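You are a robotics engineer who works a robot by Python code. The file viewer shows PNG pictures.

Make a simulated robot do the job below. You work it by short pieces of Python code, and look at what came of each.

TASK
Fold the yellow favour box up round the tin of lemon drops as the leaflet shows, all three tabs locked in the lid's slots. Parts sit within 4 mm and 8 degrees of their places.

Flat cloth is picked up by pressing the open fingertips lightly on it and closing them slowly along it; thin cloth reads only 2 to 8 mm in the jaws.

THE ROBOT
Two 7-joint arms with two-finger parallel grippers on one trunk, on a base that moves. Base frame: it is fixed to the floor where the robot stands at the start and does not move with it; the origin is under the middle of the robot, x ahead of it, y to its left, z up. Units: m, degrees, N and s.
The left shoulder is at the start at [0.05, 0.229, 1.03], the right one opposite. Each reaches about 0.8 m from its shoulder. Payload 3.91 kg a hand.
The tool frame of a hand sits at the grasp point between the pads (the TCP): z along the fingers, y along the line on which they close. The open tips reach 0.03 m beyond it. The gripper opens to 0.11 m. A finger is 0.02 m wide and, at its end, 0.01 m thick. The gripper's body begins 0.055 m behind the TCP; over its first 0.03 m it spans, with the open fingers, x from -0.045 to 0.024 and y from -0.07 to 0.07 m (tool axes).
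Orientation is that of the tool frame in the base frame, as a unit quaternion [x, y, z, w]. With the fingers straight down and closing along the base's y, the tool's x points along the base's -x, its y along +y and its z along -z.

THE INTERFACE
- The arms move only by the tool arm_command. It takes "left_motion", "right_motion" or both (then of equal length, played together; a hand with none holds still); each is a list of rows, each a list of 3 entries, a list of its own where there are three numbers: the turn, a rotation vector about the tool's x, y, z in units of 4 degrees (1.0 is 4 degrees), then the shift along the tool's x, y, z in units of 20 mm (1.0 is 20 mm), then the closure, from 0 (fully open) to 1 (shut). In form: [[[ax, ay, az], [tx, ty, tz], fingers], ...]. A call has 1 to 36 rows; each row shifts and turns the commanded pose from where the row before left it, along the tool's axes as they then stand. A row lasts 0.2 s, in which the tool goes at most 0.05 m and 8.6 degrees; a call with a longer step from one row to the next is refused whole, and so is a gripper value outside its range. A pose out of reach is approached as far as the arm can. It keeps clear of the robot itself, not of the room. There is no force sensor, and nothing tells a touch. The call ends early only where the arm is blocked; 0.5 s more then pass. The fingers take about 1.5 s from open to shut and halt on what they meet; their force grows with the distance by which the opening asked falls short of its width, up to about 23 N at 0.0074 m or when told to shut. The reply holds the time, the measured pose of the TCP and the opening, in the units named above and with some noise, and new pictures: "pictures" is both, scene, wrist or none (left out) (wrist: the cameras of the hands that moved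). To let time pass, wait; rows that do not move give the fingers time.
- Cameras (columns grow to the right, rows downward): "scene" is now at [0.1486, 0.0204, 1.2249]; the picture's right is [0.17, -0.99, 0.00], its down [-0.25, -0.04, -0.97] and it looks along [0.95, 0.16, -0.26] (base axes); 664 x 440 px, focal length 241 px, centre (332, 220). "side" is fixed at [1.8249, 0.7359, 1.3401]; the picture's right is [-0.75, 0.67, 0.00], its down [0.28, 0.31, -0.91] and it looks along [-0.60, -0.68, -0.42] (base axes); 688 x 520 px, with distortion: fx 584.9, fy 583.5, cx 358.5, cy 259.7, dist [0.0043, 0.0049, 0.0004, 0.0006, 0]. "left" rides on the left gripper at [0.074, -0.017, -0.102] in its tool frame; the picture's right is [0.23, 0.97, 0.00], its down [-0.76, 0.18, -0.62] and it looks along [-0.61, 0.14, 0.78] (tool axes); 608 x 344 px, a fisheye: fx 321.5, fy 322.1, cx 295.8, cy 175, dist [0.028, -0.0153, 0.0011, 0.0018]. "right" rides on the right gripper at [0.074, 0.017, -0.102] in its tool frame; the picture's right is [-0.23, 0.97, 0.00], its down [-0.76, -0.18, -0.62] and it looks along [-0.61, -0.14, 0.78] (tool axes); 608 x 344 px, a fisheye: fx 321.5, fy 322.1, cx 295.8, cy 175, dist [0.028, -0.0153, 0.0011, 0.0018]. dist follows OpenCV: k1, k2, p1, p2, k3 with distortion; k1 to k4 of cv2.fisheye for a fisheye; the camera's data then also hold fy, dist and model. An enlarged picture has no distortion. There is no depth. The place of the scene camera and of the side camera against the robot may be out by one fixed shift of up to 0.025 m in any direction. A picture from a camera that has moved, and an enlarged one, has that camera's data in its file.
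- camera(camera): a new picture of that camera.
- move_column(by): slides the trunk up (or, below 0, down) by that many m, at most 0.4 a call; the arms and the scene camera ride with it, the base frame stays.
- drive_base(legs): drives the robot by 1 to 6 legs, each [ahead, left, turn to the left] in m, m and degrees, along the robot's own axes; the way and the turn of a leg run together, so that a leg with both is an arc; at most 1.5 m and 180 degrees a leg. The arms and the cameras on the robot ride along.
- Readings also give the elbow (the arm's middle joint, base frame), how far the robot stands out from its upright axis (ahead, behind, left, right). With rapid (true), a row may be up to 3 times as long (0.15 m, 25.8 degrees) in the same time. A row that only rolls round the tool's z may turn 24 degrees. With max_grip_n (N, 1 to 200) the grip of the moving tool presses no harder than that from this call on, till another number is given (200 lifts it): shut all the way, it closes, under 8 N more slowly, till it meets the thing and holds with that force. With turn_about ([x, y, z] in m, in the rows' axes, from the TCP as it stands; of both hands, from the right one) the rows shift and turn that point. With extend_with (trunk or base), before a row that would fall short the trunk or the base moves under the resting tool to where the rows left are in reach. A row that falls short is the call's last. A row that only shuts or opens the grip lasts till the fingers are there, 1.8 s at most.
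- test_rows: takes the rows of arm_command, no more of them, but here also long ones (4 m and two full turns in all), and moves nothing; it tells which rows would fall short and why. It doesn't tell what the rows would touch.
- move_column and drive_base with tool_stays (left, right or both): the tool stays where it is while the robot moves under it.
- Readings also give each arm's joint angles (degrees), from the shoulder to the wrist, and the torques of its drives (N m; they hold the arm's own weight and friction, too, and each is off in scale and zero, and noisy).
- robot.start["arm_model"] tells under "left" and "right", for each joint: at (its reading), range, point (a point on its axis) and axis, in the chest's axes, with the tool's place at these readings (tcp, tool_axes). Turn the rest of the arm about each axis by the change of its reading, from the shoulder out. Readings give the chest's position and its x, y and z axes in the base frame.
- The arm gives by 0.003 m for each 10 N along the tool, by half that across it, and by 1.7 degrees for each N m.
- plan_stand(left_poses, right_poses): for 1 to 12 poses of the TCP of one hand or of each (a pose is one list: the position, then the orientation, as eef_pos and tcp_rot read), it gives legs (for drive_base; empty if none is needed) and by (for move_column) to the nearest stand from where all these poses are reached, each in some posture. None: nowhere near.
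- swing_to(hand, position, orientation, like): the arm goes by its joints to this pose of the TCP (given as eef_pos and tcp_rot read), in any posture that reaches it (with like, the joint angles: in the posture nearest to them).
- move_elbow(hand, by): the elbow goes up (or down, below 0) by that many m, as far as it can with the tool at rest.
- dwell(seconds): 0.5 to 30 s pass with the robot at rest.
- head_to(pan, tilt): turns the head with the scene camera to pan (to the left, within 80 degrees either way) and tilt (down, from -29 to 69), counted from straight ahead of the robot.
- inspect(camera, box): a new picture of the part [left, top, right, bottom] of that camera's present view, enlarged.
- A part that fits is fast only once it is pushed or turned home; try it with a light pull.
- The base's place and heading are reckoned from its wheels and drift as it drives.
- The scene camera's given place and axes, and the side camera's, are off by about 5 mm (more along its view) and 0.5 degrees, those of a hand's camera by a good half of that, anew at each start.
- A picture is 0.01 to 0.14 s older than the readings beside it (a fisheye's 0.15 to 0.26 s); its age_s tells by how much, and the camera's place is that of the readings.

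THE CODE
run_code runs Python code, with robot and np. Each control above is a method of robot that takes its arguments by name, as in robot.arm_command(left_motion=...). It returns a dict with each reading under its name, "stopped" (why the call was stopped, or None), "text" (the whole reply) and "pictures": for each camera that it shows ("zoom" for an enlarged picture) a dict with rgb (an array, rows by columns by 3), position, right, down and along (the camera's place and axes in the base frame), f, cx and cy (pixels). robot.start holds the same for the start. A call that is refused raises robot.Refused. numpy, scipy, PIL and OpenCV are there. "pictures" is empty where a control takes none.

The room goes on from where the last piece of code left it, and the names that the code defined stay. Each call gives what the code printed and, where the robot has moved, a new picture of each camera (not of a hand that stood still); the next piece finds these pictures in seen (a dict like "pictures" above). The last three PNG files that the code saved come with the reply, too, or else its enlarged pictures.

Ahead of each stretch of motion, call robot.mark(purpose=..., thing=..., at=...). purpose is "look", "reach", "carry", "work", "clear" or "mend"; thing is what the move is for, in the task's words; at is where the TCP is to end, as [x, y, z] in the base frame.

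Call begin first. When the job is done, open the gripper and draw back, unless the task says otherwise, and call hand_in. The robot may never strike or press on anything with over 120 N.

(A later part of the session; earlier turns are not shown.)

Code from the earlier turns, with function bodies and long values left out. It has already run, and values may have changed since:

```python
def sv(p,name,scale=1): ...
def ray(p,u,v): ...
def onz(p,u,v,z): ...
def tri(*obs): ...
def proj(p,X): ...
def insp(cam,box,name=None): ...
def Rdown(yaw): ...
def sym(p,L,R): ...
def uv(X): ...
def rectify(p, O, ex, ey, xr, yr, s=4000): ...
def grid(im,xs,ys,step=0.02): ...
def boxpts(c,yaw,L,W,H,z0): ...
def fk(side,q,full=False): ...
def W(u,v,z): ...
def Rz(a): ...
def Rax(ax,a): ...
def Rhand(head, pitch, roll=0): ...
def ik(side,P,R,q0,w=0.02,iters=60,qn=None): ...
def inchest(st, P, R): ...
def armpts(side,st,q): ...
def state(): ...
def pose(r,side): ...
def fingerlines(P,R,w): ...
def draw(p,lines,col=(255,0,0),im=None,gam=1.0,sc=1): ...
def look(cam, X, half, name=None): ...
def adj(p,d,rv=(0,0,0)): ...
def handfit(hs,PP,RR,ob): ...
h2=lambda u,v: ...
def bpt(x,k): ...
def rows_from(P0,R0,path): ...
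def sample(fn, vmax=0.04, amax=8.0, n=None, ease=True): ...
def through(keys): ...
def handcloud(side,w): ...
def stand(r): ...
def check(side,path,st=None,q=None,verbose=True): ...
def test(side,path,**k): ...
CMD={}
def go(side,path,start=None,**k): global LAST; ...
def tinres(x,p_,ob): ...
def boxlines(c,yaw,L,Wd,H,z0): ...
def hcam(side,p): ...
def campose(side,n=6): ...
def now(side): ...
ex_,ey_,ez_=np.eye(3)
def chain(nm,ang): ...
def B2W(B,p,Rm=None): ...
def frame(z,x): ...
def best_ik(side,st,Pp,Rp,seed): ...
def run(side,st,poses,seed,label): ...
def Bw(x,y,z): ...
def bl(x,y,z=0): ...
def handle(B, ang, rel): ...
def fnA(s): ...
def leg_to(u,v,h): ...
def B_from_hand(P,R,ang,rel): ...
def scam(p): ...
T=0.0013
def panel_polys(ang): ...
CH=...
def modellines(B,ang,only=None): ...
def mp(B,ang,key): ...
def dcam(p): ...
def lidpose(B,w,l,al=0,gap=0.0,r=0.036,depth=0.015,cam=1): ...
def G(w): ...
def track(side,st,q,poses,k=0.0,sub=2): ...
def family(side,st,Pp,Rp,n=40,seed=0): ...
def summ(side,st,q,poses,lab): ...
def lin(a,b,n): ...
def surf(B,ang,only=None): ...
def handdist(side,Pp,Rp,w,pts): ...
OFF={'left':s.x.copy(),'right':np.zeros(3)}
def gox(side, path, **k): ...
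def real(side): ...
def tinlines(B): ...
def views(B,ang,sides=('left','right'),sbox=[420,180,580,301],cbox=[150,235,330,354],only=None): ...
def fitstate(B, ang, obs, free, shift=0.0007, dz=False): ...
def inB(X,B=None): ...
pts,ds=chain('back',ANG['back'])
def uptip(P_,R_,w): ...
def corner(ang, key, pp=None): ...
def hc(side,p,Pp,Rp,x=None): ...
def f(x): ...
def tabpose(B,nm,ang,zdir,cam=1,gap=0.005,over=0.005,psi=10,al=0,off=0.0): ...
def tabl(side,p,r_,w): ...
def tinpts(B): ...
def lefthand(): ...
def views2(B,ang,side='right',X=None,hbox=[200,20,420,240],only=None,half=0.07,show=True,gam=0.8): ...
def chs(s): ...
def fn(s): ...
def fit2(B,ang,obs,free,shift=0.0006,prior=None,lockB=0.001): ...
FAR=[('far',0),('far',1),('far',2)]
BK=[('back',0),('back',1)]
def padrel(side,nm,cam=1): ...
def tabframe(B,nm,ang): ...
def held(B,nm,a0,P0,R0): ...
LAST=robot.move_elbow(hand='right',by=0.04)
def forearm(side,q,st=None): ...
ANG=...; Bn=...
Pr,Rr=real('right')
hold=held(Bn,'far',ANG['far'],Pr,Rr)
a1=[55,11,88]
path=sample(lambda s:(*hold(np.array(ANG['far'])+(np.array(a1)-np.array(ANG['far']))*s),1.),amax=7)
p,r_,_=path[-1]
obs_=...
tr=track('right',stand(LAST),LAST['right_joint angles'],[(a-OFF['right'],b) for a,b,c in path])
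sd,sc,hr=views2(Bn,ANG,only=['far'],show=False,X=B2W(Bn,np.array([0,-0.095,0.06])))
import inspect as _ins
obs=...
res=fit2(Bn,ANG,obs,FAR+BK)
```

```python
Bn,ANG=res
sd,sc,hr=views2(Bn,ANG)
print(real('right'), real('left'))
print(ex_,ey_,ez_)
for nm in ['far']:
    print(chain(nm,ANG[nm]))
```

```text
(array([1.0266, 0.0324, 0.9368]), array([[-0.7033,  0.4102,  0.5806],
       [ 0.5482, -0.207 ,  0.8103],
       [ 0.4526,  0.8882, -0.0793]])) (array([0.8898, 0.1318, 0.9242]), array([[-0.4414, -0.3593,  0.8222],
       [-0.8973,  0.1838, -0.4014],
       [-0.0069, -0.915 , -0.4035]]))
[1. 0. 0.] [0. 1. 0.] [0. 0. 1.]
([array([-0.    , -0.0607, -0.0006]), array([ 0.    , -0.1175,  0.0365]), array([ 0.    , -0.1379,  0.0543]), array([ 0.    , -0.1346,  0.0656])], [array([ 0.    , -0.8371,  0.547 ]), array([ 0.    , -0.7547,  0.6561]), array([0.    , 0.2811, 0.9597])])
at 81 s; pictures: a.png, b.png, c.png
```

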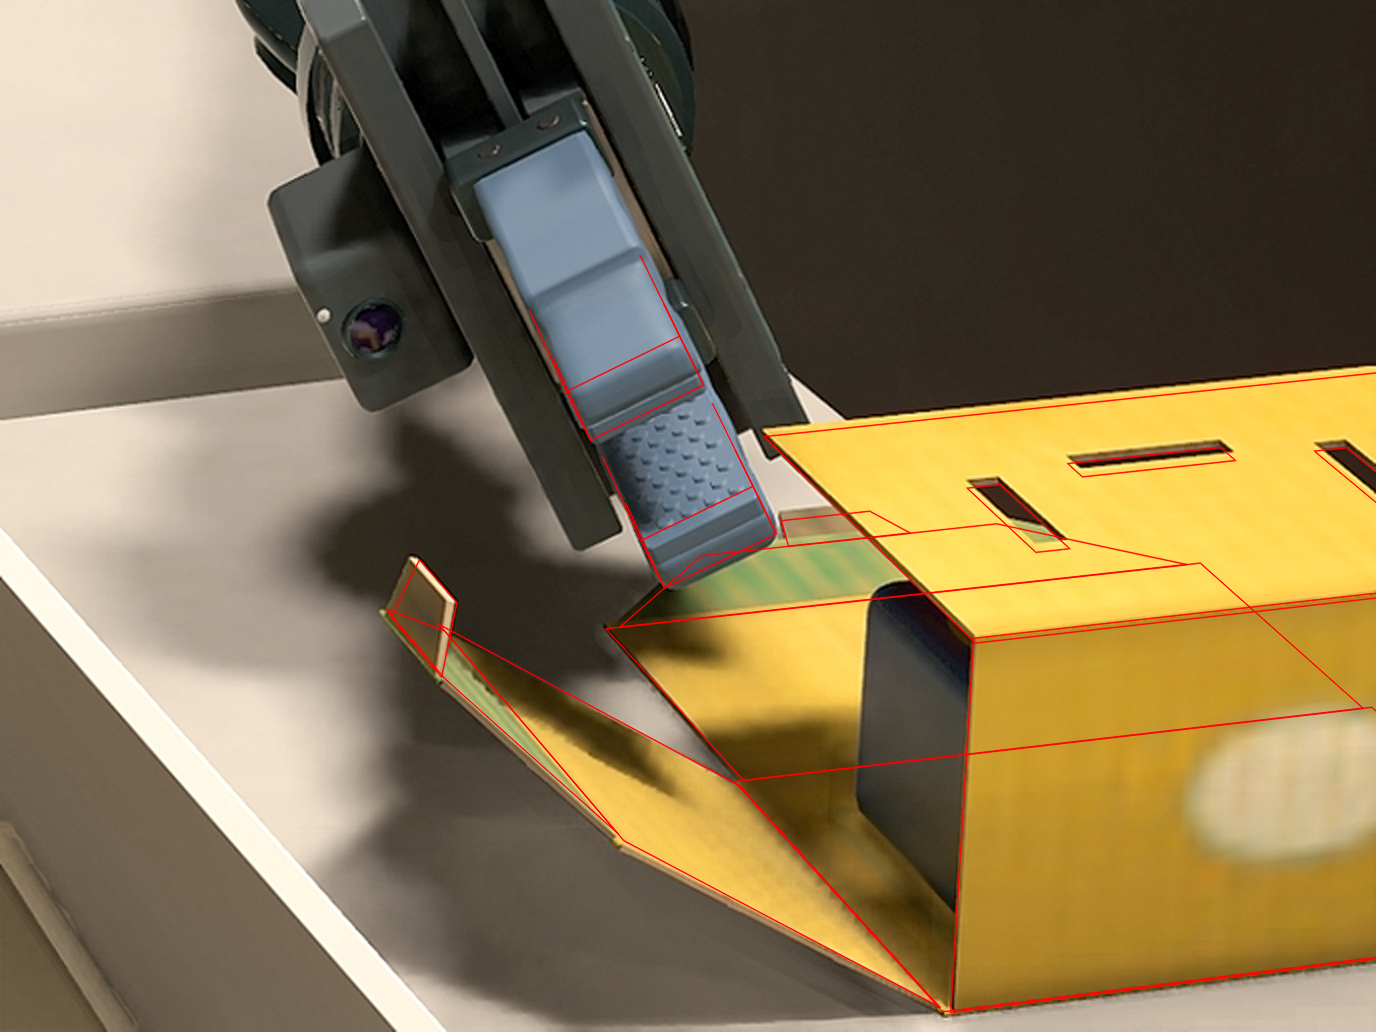

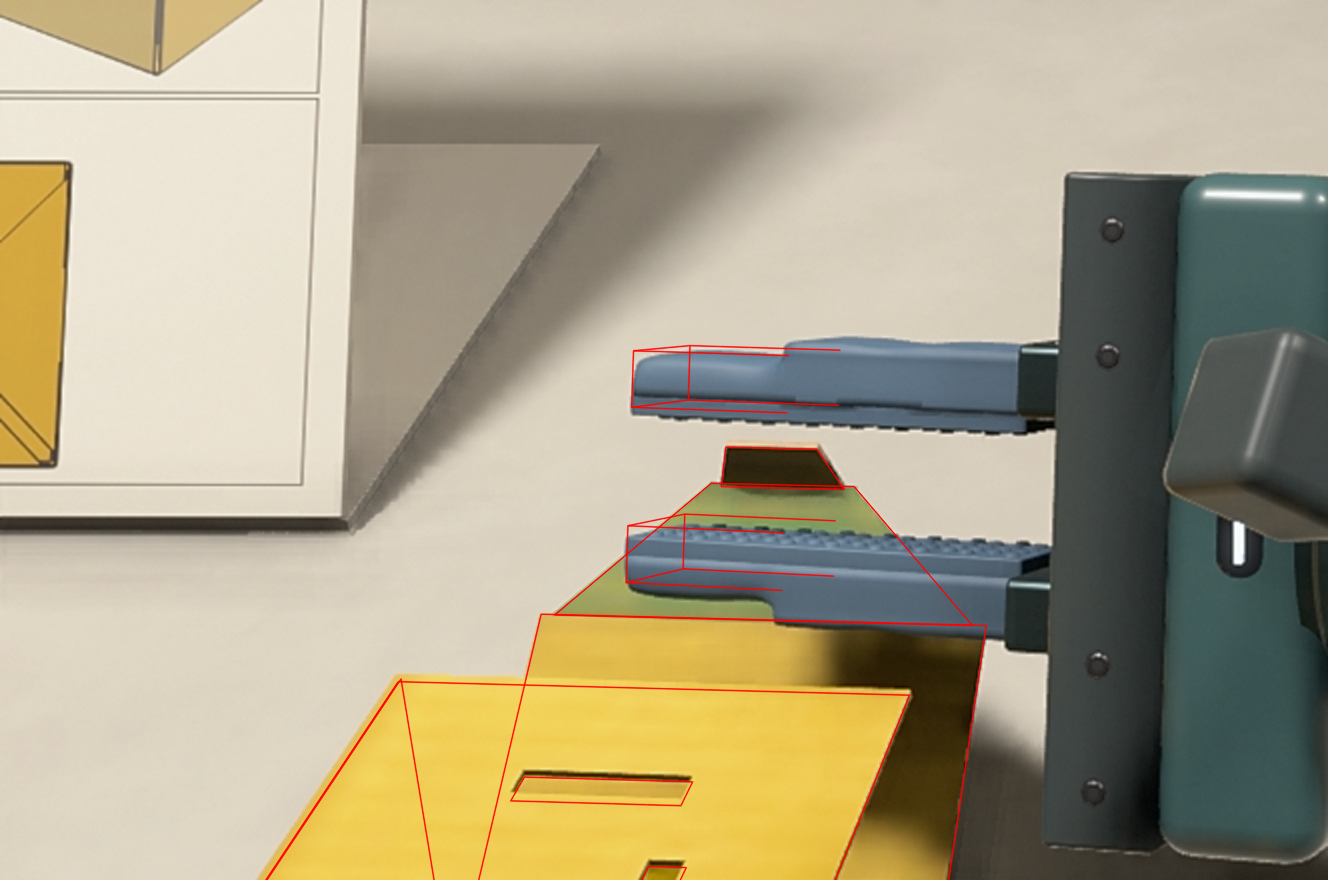

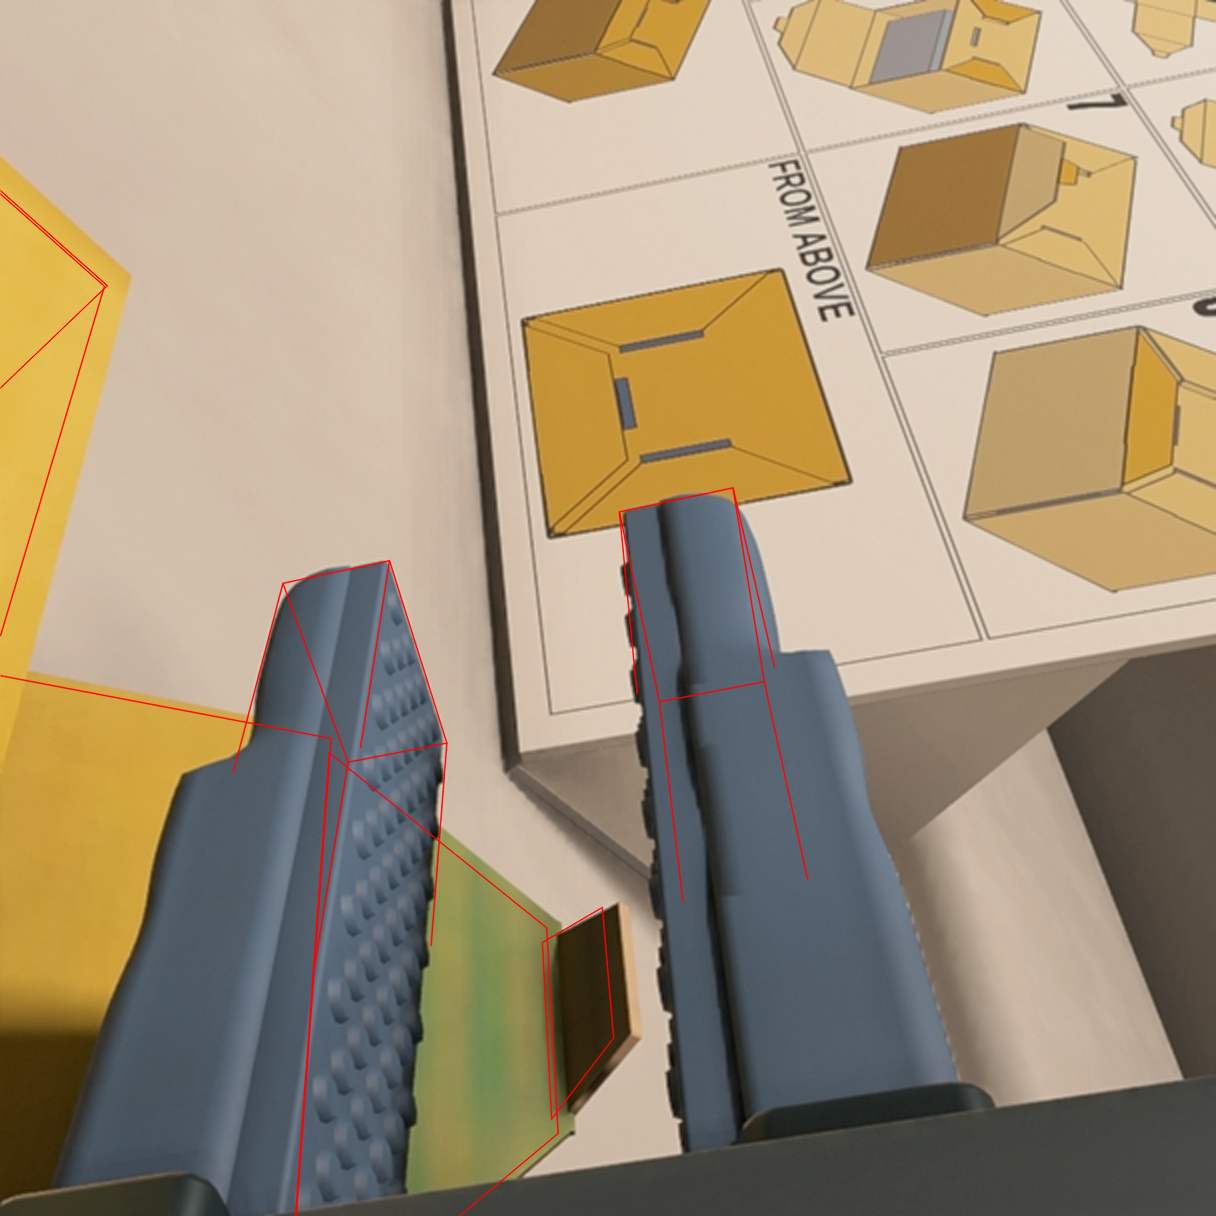

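```python
import types, dis
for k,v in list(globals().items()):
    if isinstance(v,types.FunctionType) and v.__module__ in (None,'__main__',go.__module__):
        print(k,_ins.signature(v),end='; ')
print()
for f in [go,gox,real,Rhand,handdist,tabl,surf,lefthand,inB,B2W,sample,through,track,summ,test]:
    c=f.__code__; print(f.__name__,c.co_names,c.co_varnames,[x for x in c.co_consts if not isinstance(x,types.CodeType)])
pp=panel_polys({'back':[90,90],'front':[90,90,90],'near':[90,90,90],'far':[90,90,90]})
for k,v in pp.items(): print(k,(np.array(v)*1000).round(1).tolist())
print(OFF, CMD)
```

```text
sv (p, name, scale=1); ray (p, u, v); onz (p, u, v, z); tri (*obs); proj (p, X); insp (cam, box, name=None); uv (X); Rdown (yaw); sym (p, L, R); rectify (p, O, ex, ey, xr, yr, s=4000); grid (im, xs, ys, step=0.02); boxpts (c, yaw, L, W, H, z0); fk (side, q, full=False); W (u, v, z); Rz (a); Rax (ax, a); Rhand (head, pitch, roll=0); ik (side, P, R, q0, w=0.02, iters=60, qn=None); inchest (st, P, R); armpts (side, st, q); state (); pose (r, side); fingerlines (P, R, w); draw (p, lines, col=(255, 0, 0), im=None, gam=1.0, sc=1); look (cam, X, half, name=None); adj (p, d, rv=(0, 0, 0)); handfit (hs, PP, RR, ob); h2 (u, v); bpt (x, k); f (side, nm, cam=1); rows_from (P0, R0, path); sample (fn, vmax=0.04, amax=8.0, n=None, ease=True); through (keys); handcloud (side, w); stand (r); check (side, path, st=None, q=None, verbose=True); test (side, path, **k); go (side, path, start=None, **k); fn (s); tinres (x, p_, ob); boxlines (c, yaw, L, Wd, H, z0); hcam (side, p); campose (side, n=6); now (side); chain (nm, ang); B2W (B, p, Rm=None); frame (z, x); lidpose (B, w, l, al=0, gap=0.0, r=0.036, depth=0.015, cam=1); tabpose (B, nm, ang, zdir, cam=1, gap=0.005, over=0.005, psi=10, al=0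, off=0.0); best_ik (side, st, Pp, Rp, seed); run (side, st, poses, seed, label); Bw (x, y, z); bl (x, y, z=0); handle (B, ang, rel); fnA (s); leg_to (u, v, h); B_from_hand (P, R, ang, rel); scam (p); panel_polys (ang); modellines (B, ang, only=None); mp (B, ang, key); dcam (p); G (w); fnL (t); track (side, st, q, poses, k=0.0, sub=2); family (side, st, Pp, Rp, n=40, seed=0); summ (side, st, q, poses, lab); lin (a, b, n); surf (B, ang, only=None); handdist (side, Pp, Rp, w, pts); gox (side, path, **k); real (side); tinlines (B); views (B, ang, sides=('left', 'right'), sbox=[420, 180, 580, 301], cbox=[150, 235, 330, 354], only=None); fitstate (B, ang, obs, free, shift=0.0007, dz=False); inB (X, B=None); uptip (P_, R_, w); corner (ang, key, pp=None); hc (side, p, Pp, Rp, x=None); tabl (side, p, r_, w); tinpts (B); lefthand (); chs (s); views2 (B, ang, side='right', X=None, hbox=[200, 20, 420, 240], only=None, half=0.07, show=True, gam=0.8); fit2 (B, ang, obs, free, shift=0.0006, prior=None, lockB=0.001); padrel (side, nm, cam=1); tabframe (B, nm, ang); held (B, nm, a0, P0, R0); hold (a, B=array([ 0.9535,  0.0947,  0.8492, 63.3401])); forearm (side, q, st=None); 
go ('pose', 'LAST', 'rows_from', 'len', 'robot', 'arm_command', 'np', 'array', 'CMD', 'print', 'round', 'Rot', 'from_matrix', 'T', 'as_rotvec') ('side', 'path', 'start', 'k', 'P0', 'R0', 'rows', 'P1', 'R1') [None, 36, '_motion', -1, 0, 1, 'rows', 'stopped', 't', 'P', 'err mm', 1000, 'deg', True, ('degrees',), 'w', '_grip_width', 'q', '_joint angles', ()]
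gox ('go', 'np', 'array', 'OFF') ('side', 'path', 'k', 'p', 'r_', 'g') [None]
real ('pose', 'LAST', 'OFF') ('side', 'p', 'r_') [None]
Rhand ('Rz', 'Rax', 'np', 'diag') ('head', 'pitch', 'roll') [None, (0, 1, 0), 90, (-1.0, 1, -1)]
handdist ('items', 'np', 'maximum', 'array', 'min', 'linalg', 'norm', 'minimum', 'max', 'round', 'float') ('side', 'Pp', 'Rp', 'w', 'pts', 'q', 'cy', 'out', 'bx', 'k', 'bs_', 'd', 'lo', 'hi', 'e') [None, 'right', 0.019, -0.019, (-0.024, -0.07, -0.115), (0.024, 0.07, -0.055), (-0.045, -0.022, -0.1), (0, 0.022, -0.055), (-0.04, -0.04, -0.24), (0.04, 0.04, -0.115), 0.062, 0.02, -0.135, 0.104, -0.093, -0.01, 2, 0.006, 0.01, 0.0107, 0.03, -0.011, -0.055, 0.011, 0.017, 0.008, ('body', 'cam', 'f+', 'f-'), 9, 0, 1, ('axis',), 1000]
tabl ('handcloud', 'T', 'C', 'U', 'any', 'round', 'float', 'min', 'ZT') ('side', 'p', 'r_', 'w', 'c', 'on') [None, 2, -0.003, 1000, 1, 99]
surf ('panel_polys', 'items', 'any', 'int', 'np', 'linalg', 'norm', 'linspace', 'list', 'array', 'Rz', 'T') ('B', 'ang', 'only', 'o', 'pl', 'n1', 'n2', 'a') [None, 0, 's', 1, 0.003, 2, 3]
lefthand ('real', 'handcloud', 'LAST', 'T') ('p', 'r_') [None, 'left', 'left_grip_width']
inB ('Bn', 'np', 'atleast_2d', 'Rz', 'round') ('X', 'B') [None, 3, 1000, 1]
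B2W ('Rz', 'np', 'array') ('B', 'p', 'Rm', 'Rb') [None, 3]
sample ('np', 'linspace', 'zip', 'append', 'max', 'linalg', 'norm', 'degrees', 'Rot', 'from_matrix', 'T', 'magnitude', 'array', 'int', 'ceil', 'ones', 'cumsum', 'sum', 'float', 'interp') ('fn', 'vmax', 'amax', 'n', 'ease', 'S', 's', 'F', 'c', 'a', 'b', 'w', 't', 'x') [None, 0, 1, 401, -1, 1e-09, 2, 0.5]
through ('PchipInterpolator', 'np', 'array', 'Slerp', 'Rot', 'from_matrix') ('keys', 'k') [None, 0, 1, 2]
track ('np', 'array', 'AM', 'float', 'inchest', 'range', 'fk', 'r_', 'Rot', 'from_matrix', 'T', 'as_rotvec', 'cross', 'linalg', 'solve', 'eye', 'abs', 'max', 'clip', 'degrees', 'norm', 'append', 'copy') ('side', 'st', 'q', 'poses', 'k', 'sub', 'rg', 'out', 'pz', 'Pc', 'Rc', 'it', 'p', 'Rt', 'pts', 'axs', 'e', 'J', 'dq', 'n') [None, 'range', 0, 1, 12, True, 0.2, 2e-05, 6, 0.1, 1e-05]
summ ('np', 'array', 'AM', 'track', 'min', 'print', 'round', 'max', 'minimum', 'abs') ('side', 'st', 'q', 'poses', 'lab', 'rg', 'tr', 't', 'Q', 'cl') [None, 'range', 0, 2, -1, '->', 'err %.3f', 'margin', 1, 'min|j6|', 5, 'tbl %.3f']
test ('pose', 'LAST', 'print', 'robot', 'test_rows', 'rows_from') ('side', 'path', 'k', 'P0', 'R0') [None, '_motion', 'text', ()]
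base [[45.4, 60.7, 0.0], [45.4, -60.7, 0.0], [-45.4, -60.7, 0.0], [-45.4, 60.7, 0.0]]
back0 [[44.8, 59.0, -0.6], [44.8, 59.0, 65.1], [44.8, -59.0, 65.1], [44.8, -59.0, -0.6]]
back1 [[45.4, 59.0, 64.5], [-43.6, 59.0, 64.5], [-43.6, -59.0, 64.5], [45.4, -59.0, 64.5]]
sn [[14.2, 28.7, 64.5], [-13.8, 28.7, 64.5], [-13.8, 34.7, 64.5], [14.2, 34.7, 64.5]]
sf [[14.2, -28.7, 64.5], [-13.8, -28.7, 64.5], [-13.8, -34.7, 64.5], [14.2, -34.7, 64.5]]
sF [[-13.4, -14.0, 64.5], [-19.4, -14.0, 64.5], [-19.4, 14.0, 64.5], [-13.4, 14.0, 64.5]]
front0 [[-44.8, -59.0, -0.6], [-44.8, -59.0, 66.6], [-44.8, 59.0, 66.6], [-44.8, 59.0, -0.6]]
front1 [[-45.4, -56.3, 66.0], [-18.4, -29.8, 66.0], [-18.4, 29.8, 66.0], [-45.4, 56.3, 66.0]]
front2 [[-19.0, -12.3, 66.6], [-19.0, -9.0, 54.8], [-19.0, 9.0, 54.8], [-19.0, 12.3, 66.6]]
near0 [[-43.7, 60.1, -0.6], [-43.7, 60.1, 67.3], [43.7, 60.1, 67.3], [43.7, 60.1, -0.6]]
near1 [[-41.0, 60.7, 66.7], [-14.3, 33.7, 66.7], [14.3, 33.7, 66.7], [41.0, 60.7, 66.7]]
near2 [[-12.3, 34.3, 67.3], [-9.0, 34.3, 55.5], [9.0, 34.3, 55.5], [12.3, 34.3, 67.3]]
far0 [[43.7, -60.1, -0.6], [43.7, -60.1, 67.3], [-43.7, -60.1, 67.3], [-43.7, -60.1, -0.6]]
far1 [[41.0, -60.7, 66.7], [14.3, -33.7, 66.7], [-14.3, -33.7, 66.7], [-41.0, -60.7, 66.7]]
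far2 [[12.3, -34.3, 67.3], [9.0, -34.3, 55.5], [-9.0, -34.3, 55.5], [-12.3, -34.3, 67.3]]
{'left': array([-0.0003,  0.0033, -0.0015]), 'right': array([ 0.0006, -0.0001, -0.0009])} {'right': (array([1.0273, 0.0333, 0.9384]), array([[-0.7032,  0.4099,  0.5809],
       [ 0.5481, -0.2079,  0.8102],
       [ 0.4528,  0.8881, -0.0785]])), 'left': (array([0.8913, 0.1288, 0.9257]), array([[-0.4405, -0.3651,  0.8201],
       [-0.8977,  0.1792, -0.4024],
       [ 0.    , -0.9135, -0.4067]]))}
at 81 s; pictures: none, as the robot has not moved
```

```python
def pushpose(B,nm,ang,zdir,r=0.021,w=0.034,pitch=18,yaw=0,a=90,xo=0.003,out=0.0,up=0.0):
    o=CH[nm][0]; pts,ds=chain(nm,ang)
    d=ds[1]; n=np.array(d@ez_*o-(d@o)*ez_)   # outer normal of flap
    c=pts[1]+r*d+n*T/2; e=pts[2]+n*T/2
    s=max(c@o,e@o)
    X=o*(s+out)+ez_*(c[2]+up)+zdir*xo
    z=zdir*np.cos(np.radians(yaw))+o*np.sin(np.radians(yaw))
    z=z*np.cos(np.radians(pitch))-ez_*np.sin(np.radians(pitch))
    x=ez_-z*(ez_@z); x/=np.linalg.norm(x)
    R_=np.column_stack([x,np.cross(z,x),z])
    R_=Rax(np.cross(o,ez_),a-90)@R_
    sg=np.sign(R_[:,1]@o)
    P_=X-R_@np.array([-0.010,sg*w/2,0.030])
    return B2W(B,P_,R_)
st=stand(LAST); q0=np.array(LAST['right_joint angles'])
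P0,R0=real('right')
print(inB(P0), Rz(Bn[3]).T@R0)
angs=[(33,8,65),(50,10,65),(70,15,65),(86,22,65),(88,45,65),(87,64,65),(86,74,65),(87,82,65),(90,90,65)]
for pitch in [10,18,28,40]:
  for yaw in [0]:
    ps=[pushpose(Bn,'far',a,ex_,pitch=pitch,yaw=yaw) for a in angs]
    pre=pushpose(Bn,'far',angs[0],ex_,pitch=pitch,yaw=yaw,out=0.006,up=0.025)
    poses=lin((P0,R0),pre,6)+lin(pre,ps[0],3)
    for a,b in zip(ps[:-1],ps[1:]): poses+=lin(a,b,2)
    tr=track('right',st,q0,poses)
    summ('right',st,q0,poses,f'p{pitch} y{yaw}')
    print([forearm('right',t[0]) for t in tr][::3])
    print([tabl('right',p,r_,0.034) for p,r_ in ps])
    print(handdist('right',*ps[-1],0.034,lefthand()))
```

```text
[[-21.9 -93.2  87.6]] [[ 0.1701  0.0013  0.9854]
 [ 0.8753 -0.4595 -0.1505]
 [ 0.4526  0.8882 -0.0793]]
p10 y0 [  67.   46.  -71.   92.  -44.   18. -114.] -> [ 79.  51. -89. 105. -30.  14. -70.] err 0.000 margin [ 88.  65.  58.  39. 120.  82.  58.] min|j6| 14.0 tbl 0.025
[56.0, 73.0, 68.0, 61.0, 85.0, 87.0, 79.0, 75.0, 69.0]
[31.3, 50.9, 65.7, 68.9, 64.7, 59.5, 56.5, 53.4, 49.5]
{'body': 75.2, 'cam': 144.2, 'f+': 80.4, 'f-': 32.1}
p18 y0 [  70.   46.  -75.   93.  -46.   16. -112.] -> [  95.   49. -103.  105.  -36.   14.  -56.] err 0.000 margin [ 74.  65.  44.  39. 118.  82.  60.] min|j6| 14.0 tbl 0.027
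[65.0, 93.0, 97.0, 90.0, 115.0, 116.0, 109.0, 104.0, 99.0]
[43.9, 63.6, 78.3, 81.6, 77.3, 72.2, 69.2, 66.1, 62.2]
{'body': 73.4, 'cam': 137.6, 'f+': 80.4, 'f-': 31.9}
p28 y0 [  74.   47.  -79.   93.  -47.   15. -108.] -> [ 110.   44. -116.  104.  -40.   17.  -43.] err 0.000 margin [ 60.  61.  31.  40. 117.  79.  64.] min|j6| 15.0 tbl 0.029
[72.0, 117.0, 132.0, 125.0, 150.0, 151.0, 143.0, 139.0, 133.0]
[51.0, 70.6, 85.4, 88.6, 84.4, 79.3, 76.2, 73.2, 69.2]
{'body': 64.4, 'cam': 131.1, 'f+': 80.4, 'f-': 31.6}
p40 y0 [  79.   47.  -85.   94.  -49.   13. -104.] -> [ 121.   35. -126.  100.  -39.   24.  -35.] err 0.000 margin [ 49.  54.  21.  44. 115.  73.  68.] min|j6| 13.0 tbl 0.032
[78.0, 143.0, 169.0, 162.0, 186.0, 188.0, 180.0, 176.0, 170.0]
[51.0, 70.6, 85.4, 88.6, 84.4, 79.3, 76.2, 73.2, 69.2]
{'body': 53.7, 'cam': 126.6, 'f+': 80.4, 'f-': 31.5}
at 81 s; pictures: none, as the robot has not moved
```

```python
def go2(pl,pr,**k):
    """paths in the calibrated frame, starting from last commanded poses"""
    global LAST
    n=max(len(pl),len(pr)); assert n<=36
    rows={}
    for side,path in (('left',pl),('right',pr)):
        path=list(path)+[path[-1]]*(n-len(path))
        path=[(np.array(p)-OFF[side],r_,g) for p,r_,g in path]
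        rows[side]=rows_from(CMD[side][0],CMD[side][1],path); CMD[side]=(path[-1][0],path[-1][1])
    LAST=robot.arm_command(left_motion=rows['left'],right_motion=rows['right'],**k)
    print('stopped',LAST['stopped'])
    for side in rows:
        p,r_=pose(LAST,side)
        print(side,p.round(4),'err mm',((p-CMD[side][0])*1000).round(1),'w',LAST[side+'_grip_width'],LAST[side+'_joint angles'])
def cmdx(side): return CMD[side][0]+OFF[side],CMD[side][1]
PW=0.034
def pp_(a,**k): return pushpose(Bn,'far',a,ex_,w=PW,**k)
Pc,Rc=cmdx('right')
a0=(33.2,7.8,65)
k1=pp_(a0,out=0.002,up=0.030); k2=pp_(a0,out=0.007,up=0.002)
from scipy.spatial.transform import Rotation as Rot
keys=[(Pc,Rc,G(0.0195)),(*k1,G(PW)),(*k2,G(PW))]
fn=through(keys)
pA=sample(fn,vmax=0.02,amax=8.0)
print(len(pA))
pts=surf(Bn,ANG,only=['far'])
for p,r_,g in pA: print(inB(p),round(g,3),handdist('right',p,r_,0.11*(1-g),pts),tabl('right',p,r_,PW))
print(G(0.0195),G(PW))
```

```text
Traceback (most recent call last):
  File "code80", line 23, in <module>
    fn=through(keys)
  File "code15", line 26, in through
    s=[k[0] for k in keys];pi=PchipInterpolator(s,np.array([k[1] for k in keys]));sl=Slerp(s,Rot.from_matrix([k[2] for k in keys]))
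                              ~~~~~~~~~~~~~~~~~^^^^^^^^^^^^^^^^^^^^^^^^^^^^^^^^^^
ValueError: `x` must be 1-dimensional.
at 81 s; pictures: none, as the robot has not moved
```

```python
keys=[(0,Pc,Rc,G(0.0195)),(0.65,*k1,G(PW)),(1,*k2,G(PW))]
fn=through(keys)
pA=sample(fn,vmax=0.02,amax=8.0)
print(len(pA))
pts=surf(Bn,ANG,only=['far'])
for p,r_,g in pA: print(inB(p),round(g,3),handdist('right',p,r_,0.11*(1-g),pts),tabl('right',p,r_,PW))
print(G(0.0195),G(PW))
```

```text
11
[[-20.8 -96.6  90. ]] 0.815 {'body': 38.1, 'cam': 137.8, 'f+': 31.9, 'f-': 30.8} 24.5
[[ -21.2 -101.3   92.9]] 0.799 {'body': 42.7, 'cam': 142.1, 'f+': 29.6, 'f-': 29.0} 31.9
[[ -21.5 -105.6   95. ]] 0.784 {'body': 46.2, 'cam': 145.0, 'f+': 27.6, 'f-': 27.7} 39.8
[[ -21.7 -109.6   96.6]] 0.768 {'body': 48.0, 'cam': 147.5, 'f+': 25.6, 'f-': 27.0} 48.0
[[ -22.  -113.3   97.6]] 0.753 {'body': 49.9, 'cam': 149.6, 'f+': 23.7, 'f-': 26.9} 56.7
[[ -22.2 -116.5   98.2]] 0.737 {'body': 51.9, 'cam': 148.9, 'f+': 21.8, 'f-': 27.2} 63.7
[[ -22.3 -119.3   98.5]] 0.721 {'body': 54.1, 'cam': 148.2, 'f+': 19.9, 'f-': 28.1} 66.8
[[ -22.4 -121.6   98.6]] 0.706 {'body': 56.0, 'cam': 147.4, 'f+': 17.8, 'f-': 29.5} 70.3
[[ -22.5 -124.1   98.2]] 0.691 {'body': 57.2, 'cam': 146.1, 'f+': 15.6, 'f-': 30.3} 73.7
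[[ -22.5 -127.8   80. ]] 0.691 {'body': 48.2, 'cam': 131.6, 'f+': 9.1, 'f-': 22.5} 55.5
[[ -22.4 -128.3   70.6]] 0.691 {'body': 45.2, 'cam': 124.4, 'f+': 7.8, 'f-': 15.1} 46.1
0.8227272727272728 0.6909090909090909
at 81 s; pictures: none, as the robot has not moved
```

```python
k1=pp_(a0,out=0.005,up=0.016); k2=pp_(a0,out=0.006,up=0.002)
fn=through([(0,Pc,Rc,G(0.0195)),(0.8,*k1,G(PW)),(1,*k2,G(PW))])
pA=sample(fn,vmax=0.02,amax=8.0)
print(min(min(handdist('right',p,r_,0.11*(1-g),pts).values()) for p,r_,g in pA))
from scipy.interpolate import PchipInterpolator as PC
def angpath(keys):
    s=[k[0] for k in keys]; return PC(s,np.array([k[1:] for k in keys]))
ap=angpath([(0,33.2,7.8,65,0.006,0.002),(0.1,34,8,65,0.0,0.0),(0.8,78,18,65,0,0),(1,85,28,65,0,0)])
def fnB(s):
    v=ap(s); return (*pp_(v[:3],out=v[3],up=v[4]),G(PW))
pB=sample(fnB,vmax=0.011)
print(len(pA),len(pB))
Pl,Rl=cmdx('left'); dx=Rz(Bn[3])@ex_
pl=[(Pl+dx*0.0023*min(1,(i+1)/5),Rl,1.0) for i in range(5)]
assert min(min(handdist('right',p,r_,0.11*(1-g),pts).values()) for p,r_,g in pA)>3
robot.mark(purpose='work',thing='far side wall of the favour box',at=list(pB[-1][0]))
go2(pl,pA+pB)
ANG['far']=[85,28,65]; ANG['back']=[90,90]
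sd,sc,hr=views2(Bn,ANG,hbox=[180,60,440,320])
```

```text
6.8
10 10
stopped None
left [0.892  0.1307 0.9257] err mm [-0.4 -0.1 -0. ] w 0.0069 [120.2, 21.1, -123.6, 132.5, 23.2, -67.8, -151.7]
right [0.978  0.0535 0.9528] err mm [-2.1 -1.8 -2.7] w 0.0341 [97.5, 48.8, -102.8, 101.4, -32.1, 17.8, -58.1]
at 85 s; pictures: scene, right, side, a.png, b.png, c.png
```

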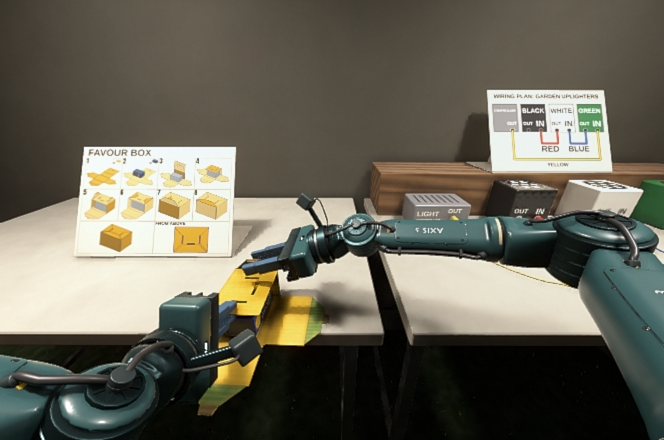

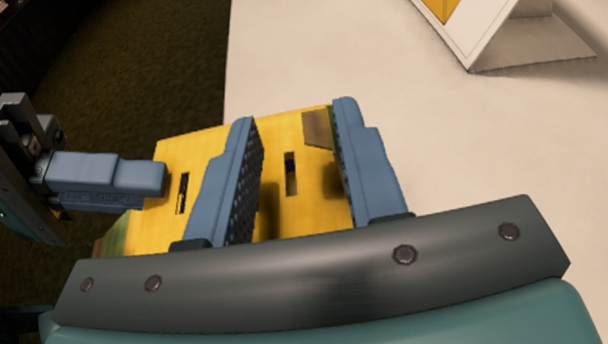

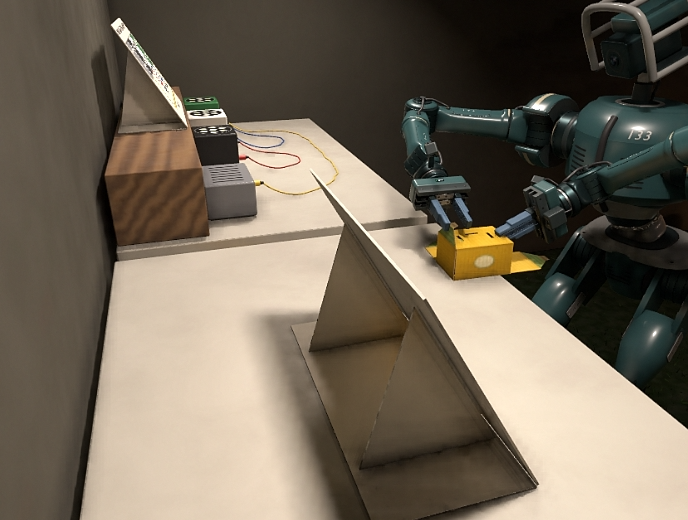

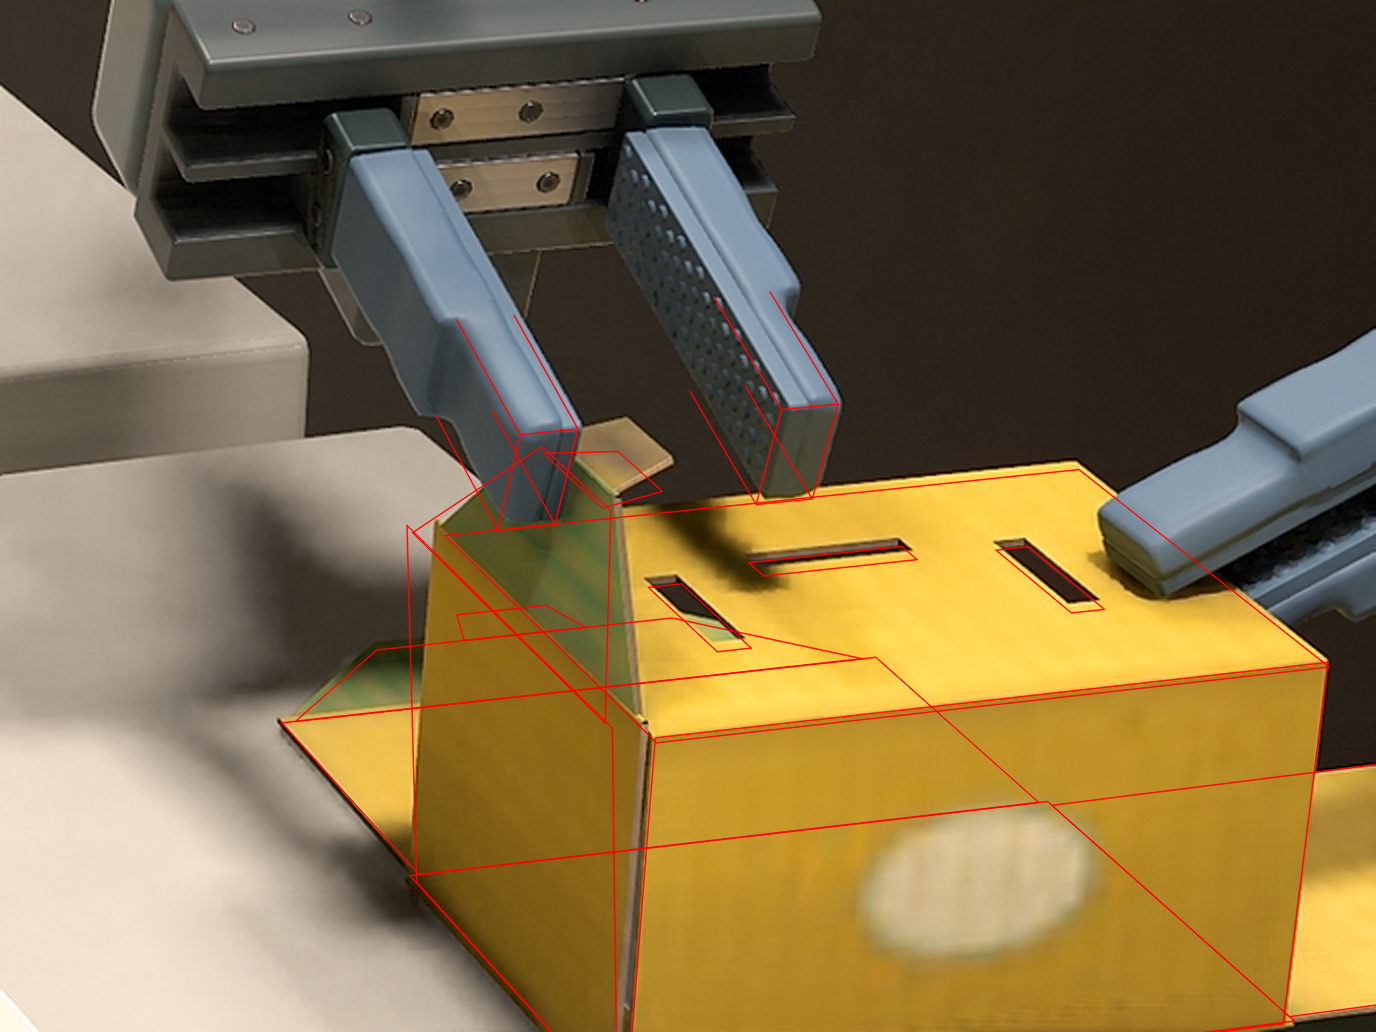

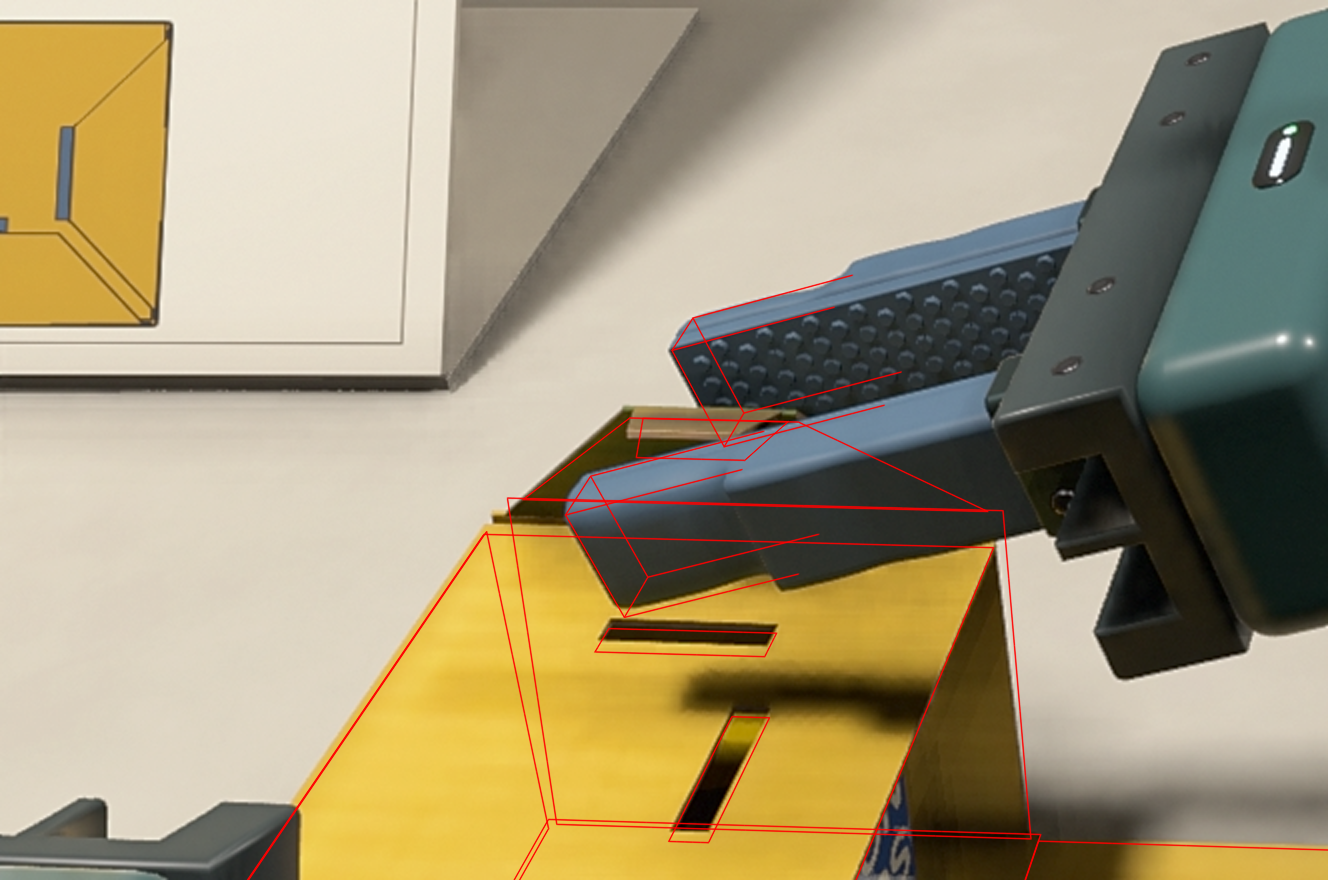

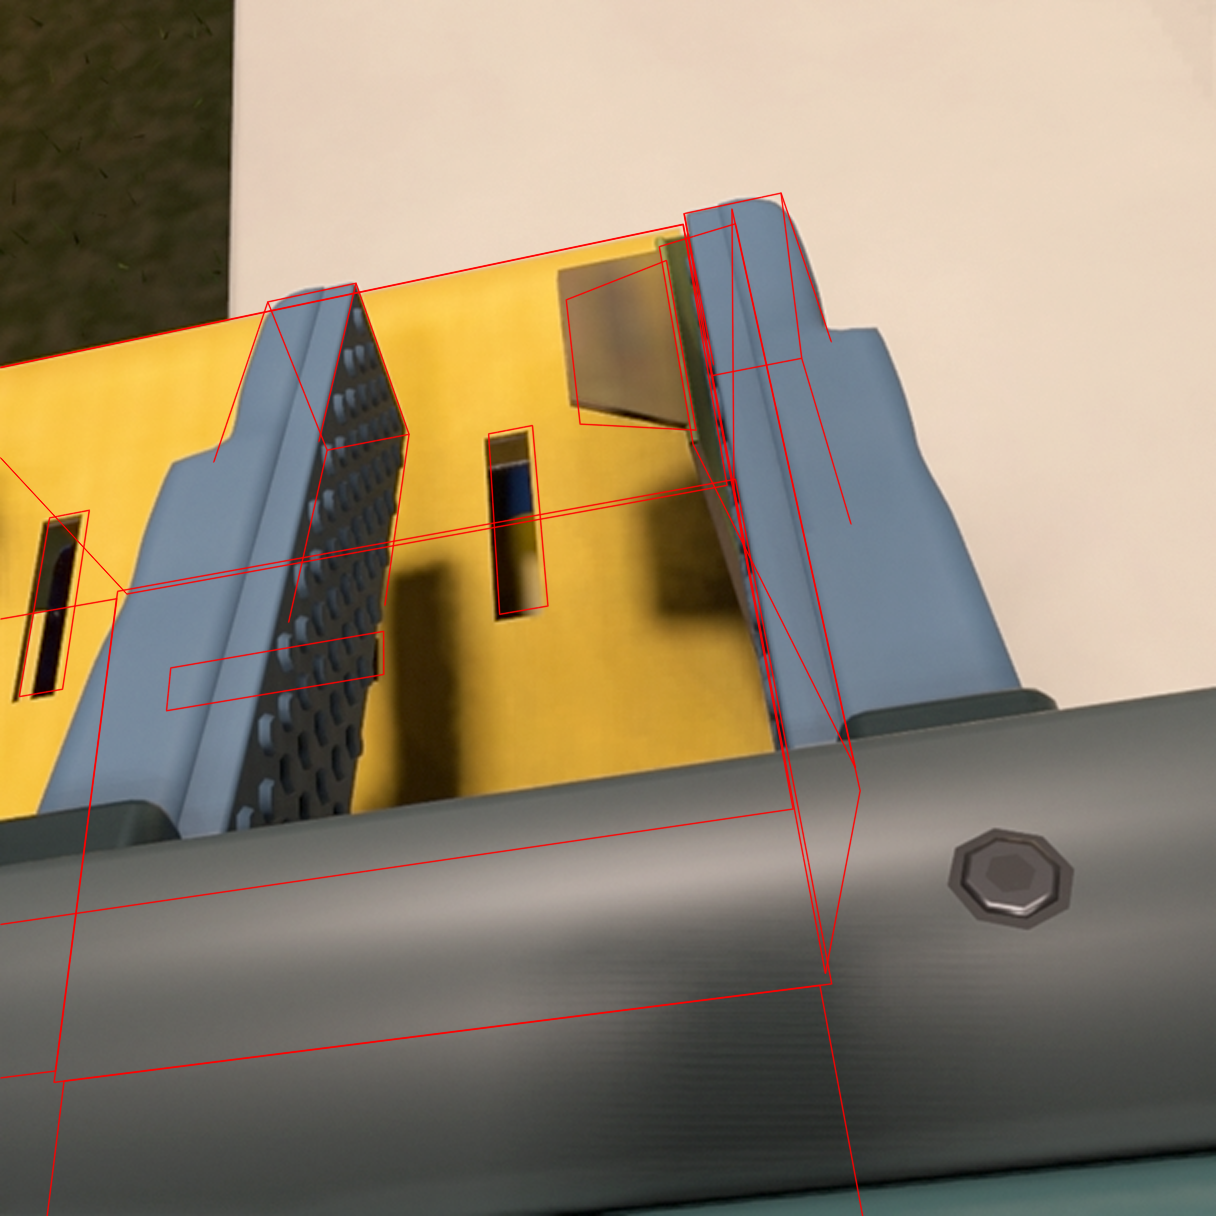

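```python
obs=[(sd,{('far0',1,'m'):(645,722),('far0',2,'m'):(437,522),('far1',1,'m'):(617,497),('far2',1,'m'):(673,459),('far2',2,'m'):(627,419),('back1',3,'o'):(655,738),('back1',0,'o'):(1327,660),('back1',1,'o'):(1076,461),('front0',1):(278,720),('base',0):(1293,1021)}),
(sc,{('far0',1,'m'):(492,515),('far1',1,'m'):(626,407),('far1',2,'m'):(797,410),('far2',1,'m'):(628,423),('back1',3,'o'):(486,525),('back1',2,'o'):(995,541)})]
Bn,ANG=fit2(Bn,ANG,obs,FAR+BK)
def avgpose(side,n=8):
    Ps=[];Rs=[]
    for i in range(n):
        r=robot.camera(camera=side); p=r['pictures'][side]
        Rc=np.column_stack([p['right'],p['down'],p['along']]); Ps.append(p['position']); Rs.append(Rc)
    return np.array(Ps),Rs
print(campose('right'), pose(LAST,'right'))
P_,R_=real('right'); print(inB(P_+R_@np.array([-0.01,0.017,0.03])), inB(pB[-1][0]+pB[-1][1]@np.array([-0.01,0.017,0.03])))
print(np.array(chain('far',ANG['far'])[0])*1000)
```

```text
B [ 0.9537  0.094   0.8492 63.1803] {'back': [90.3, 89.9], 'front': [0, 0, 0], 'near': [0.5, 0.0, 0.0], 'far': [90.6, 11.7, 58.6]} maxres 1.9 shifts [ 0.  -0.1  0.1 -0.1  0.2 -0.4]
(array([ 0.9589, -0.0207,  1.0535]), array([[ 0.8373, -0.5314,  0.129 ],
       [-0.5039, -0.6581,  0.5595],
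       [-0.2124, -0.5334, -0.8187]]), array([0., 0., 0.])) (array([0.978 , 0.0535, 0.9528]), array([[ 0.1364,  0.8905,  0.4341],
       [ 0.275 , -0.455 ,  0.847 ],
       [ 0.9517,  0.0039, -0.3069]]))
[[  0.4 -57.8  84. ]] [[  2.9 -58.7  86.6]]
[[ -0.     -60.7     -0.6   ]
 [  0.     -60.0231  67.2966]
 [  0.     -54.2861  93.6801]
 [  0.     -43.1409  97.556 ]]
at 85 s; pictures: none, as the robot has not moved
```

```python
def tip(nm,a):
    p=chain(nm,a)[0][3]; return np.array([p@CH[nm][0],p[2]])*1000
for w_ in [90,87,85,84]:
    print(w_,[(f_,tip('far',(w_,f_,59)).round(1).tolist()) for f_ in [60,66,70,74,78,82,86]])
```

```text
90 [(60, [27.0, 75.1]), (66, [26.4, 71.5]), (70, [26.2, 69.1]), (74, [26.1, 66.7]), (78, [26.2, 64.3]), (82, [26.5, 61.9]), (86, [27.0, 59.5])]
87 [(60, [31.0, 76.7]), (66, [30.2, 73.2]), (70, [29.9, 70.8]), (74, [29.7, 68.4]), (78, [29.7, 66.0]), (82, [29.9, 63.6]), (86, [30.2, 61.2])]
85 [(60, [33.7, 77.7]), (66, [32.8, 74.2]), (70, [32.4, 71.9]), (74, [32.1, 69.5]), (78, [32.0, 67.0]), (82, [32.1, 64.6]), (86, [32.4, 62.2])]
84 [(60, [35.1, 78.2]), (66, [34.1, 74.7]), (70, [33.6, 72.3]), (74, [33.3, 69.9]), (78, [33.2, 67.5]), (82, [33.3, 65.1]), (86, [33.5, 62.7])]
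at 85 s; pictures: none, as the robot has not moved
```

```python
def smooth_from(side,fn,blend=0.3):
    """start path fn at the measured pose, fading out the offset"""
    p0,r0=real(side); f0=fn(0); dp=p0-f0[0]; dr=Rot.from_matrix(r0@f0[1].T).as_rotvec()
    def g_(s):
        p,r_,g=fn(s); k=max(0,1-s/blend)
        return p+dp*k,Rot.from_rotvec(dr*k).as_matrix()@r_,g
    return g_
ap=angpath([(0,90.5,12,0.017),(0.4,90,38,0.0195),(0.7,88.5,57,0.0205),(1,85.7,73,0.0205)])
def fnC(s):
    v=ap(s); return (*pp_((v[0],v[1],59),r=v[2],out=0.0005,xo=0.003),G(PW))
pC=sample(smooth_from('right',fnC),vmax=0.004)
print(len(pC))
robot.mark(purpose='work',thing='far side flap of the favour box',at=list(pC[-1][0]))
gox('right',pC)
ANG['far']=[85.7,73,59]
sd,sc,hr=views2(Bn,ANG,hbox=[230,90,400,260],X=B2W(Bn,np.array([0,-0.035,0.07])),half=0.06)
```

```text
6
right rows 6 stopped None t 86.5 P [0.9695 0.0594 0.9457] err mm [-0.6 -1.   1.6] deg [-0.2  0.2  0.2] w 0.034 q [97.3, 48.5, -103.8, 102.9, -32.8, 16.2, -57.5]
at 87 s; pictures: scene, right, side, a.png, b.png, c.png
```

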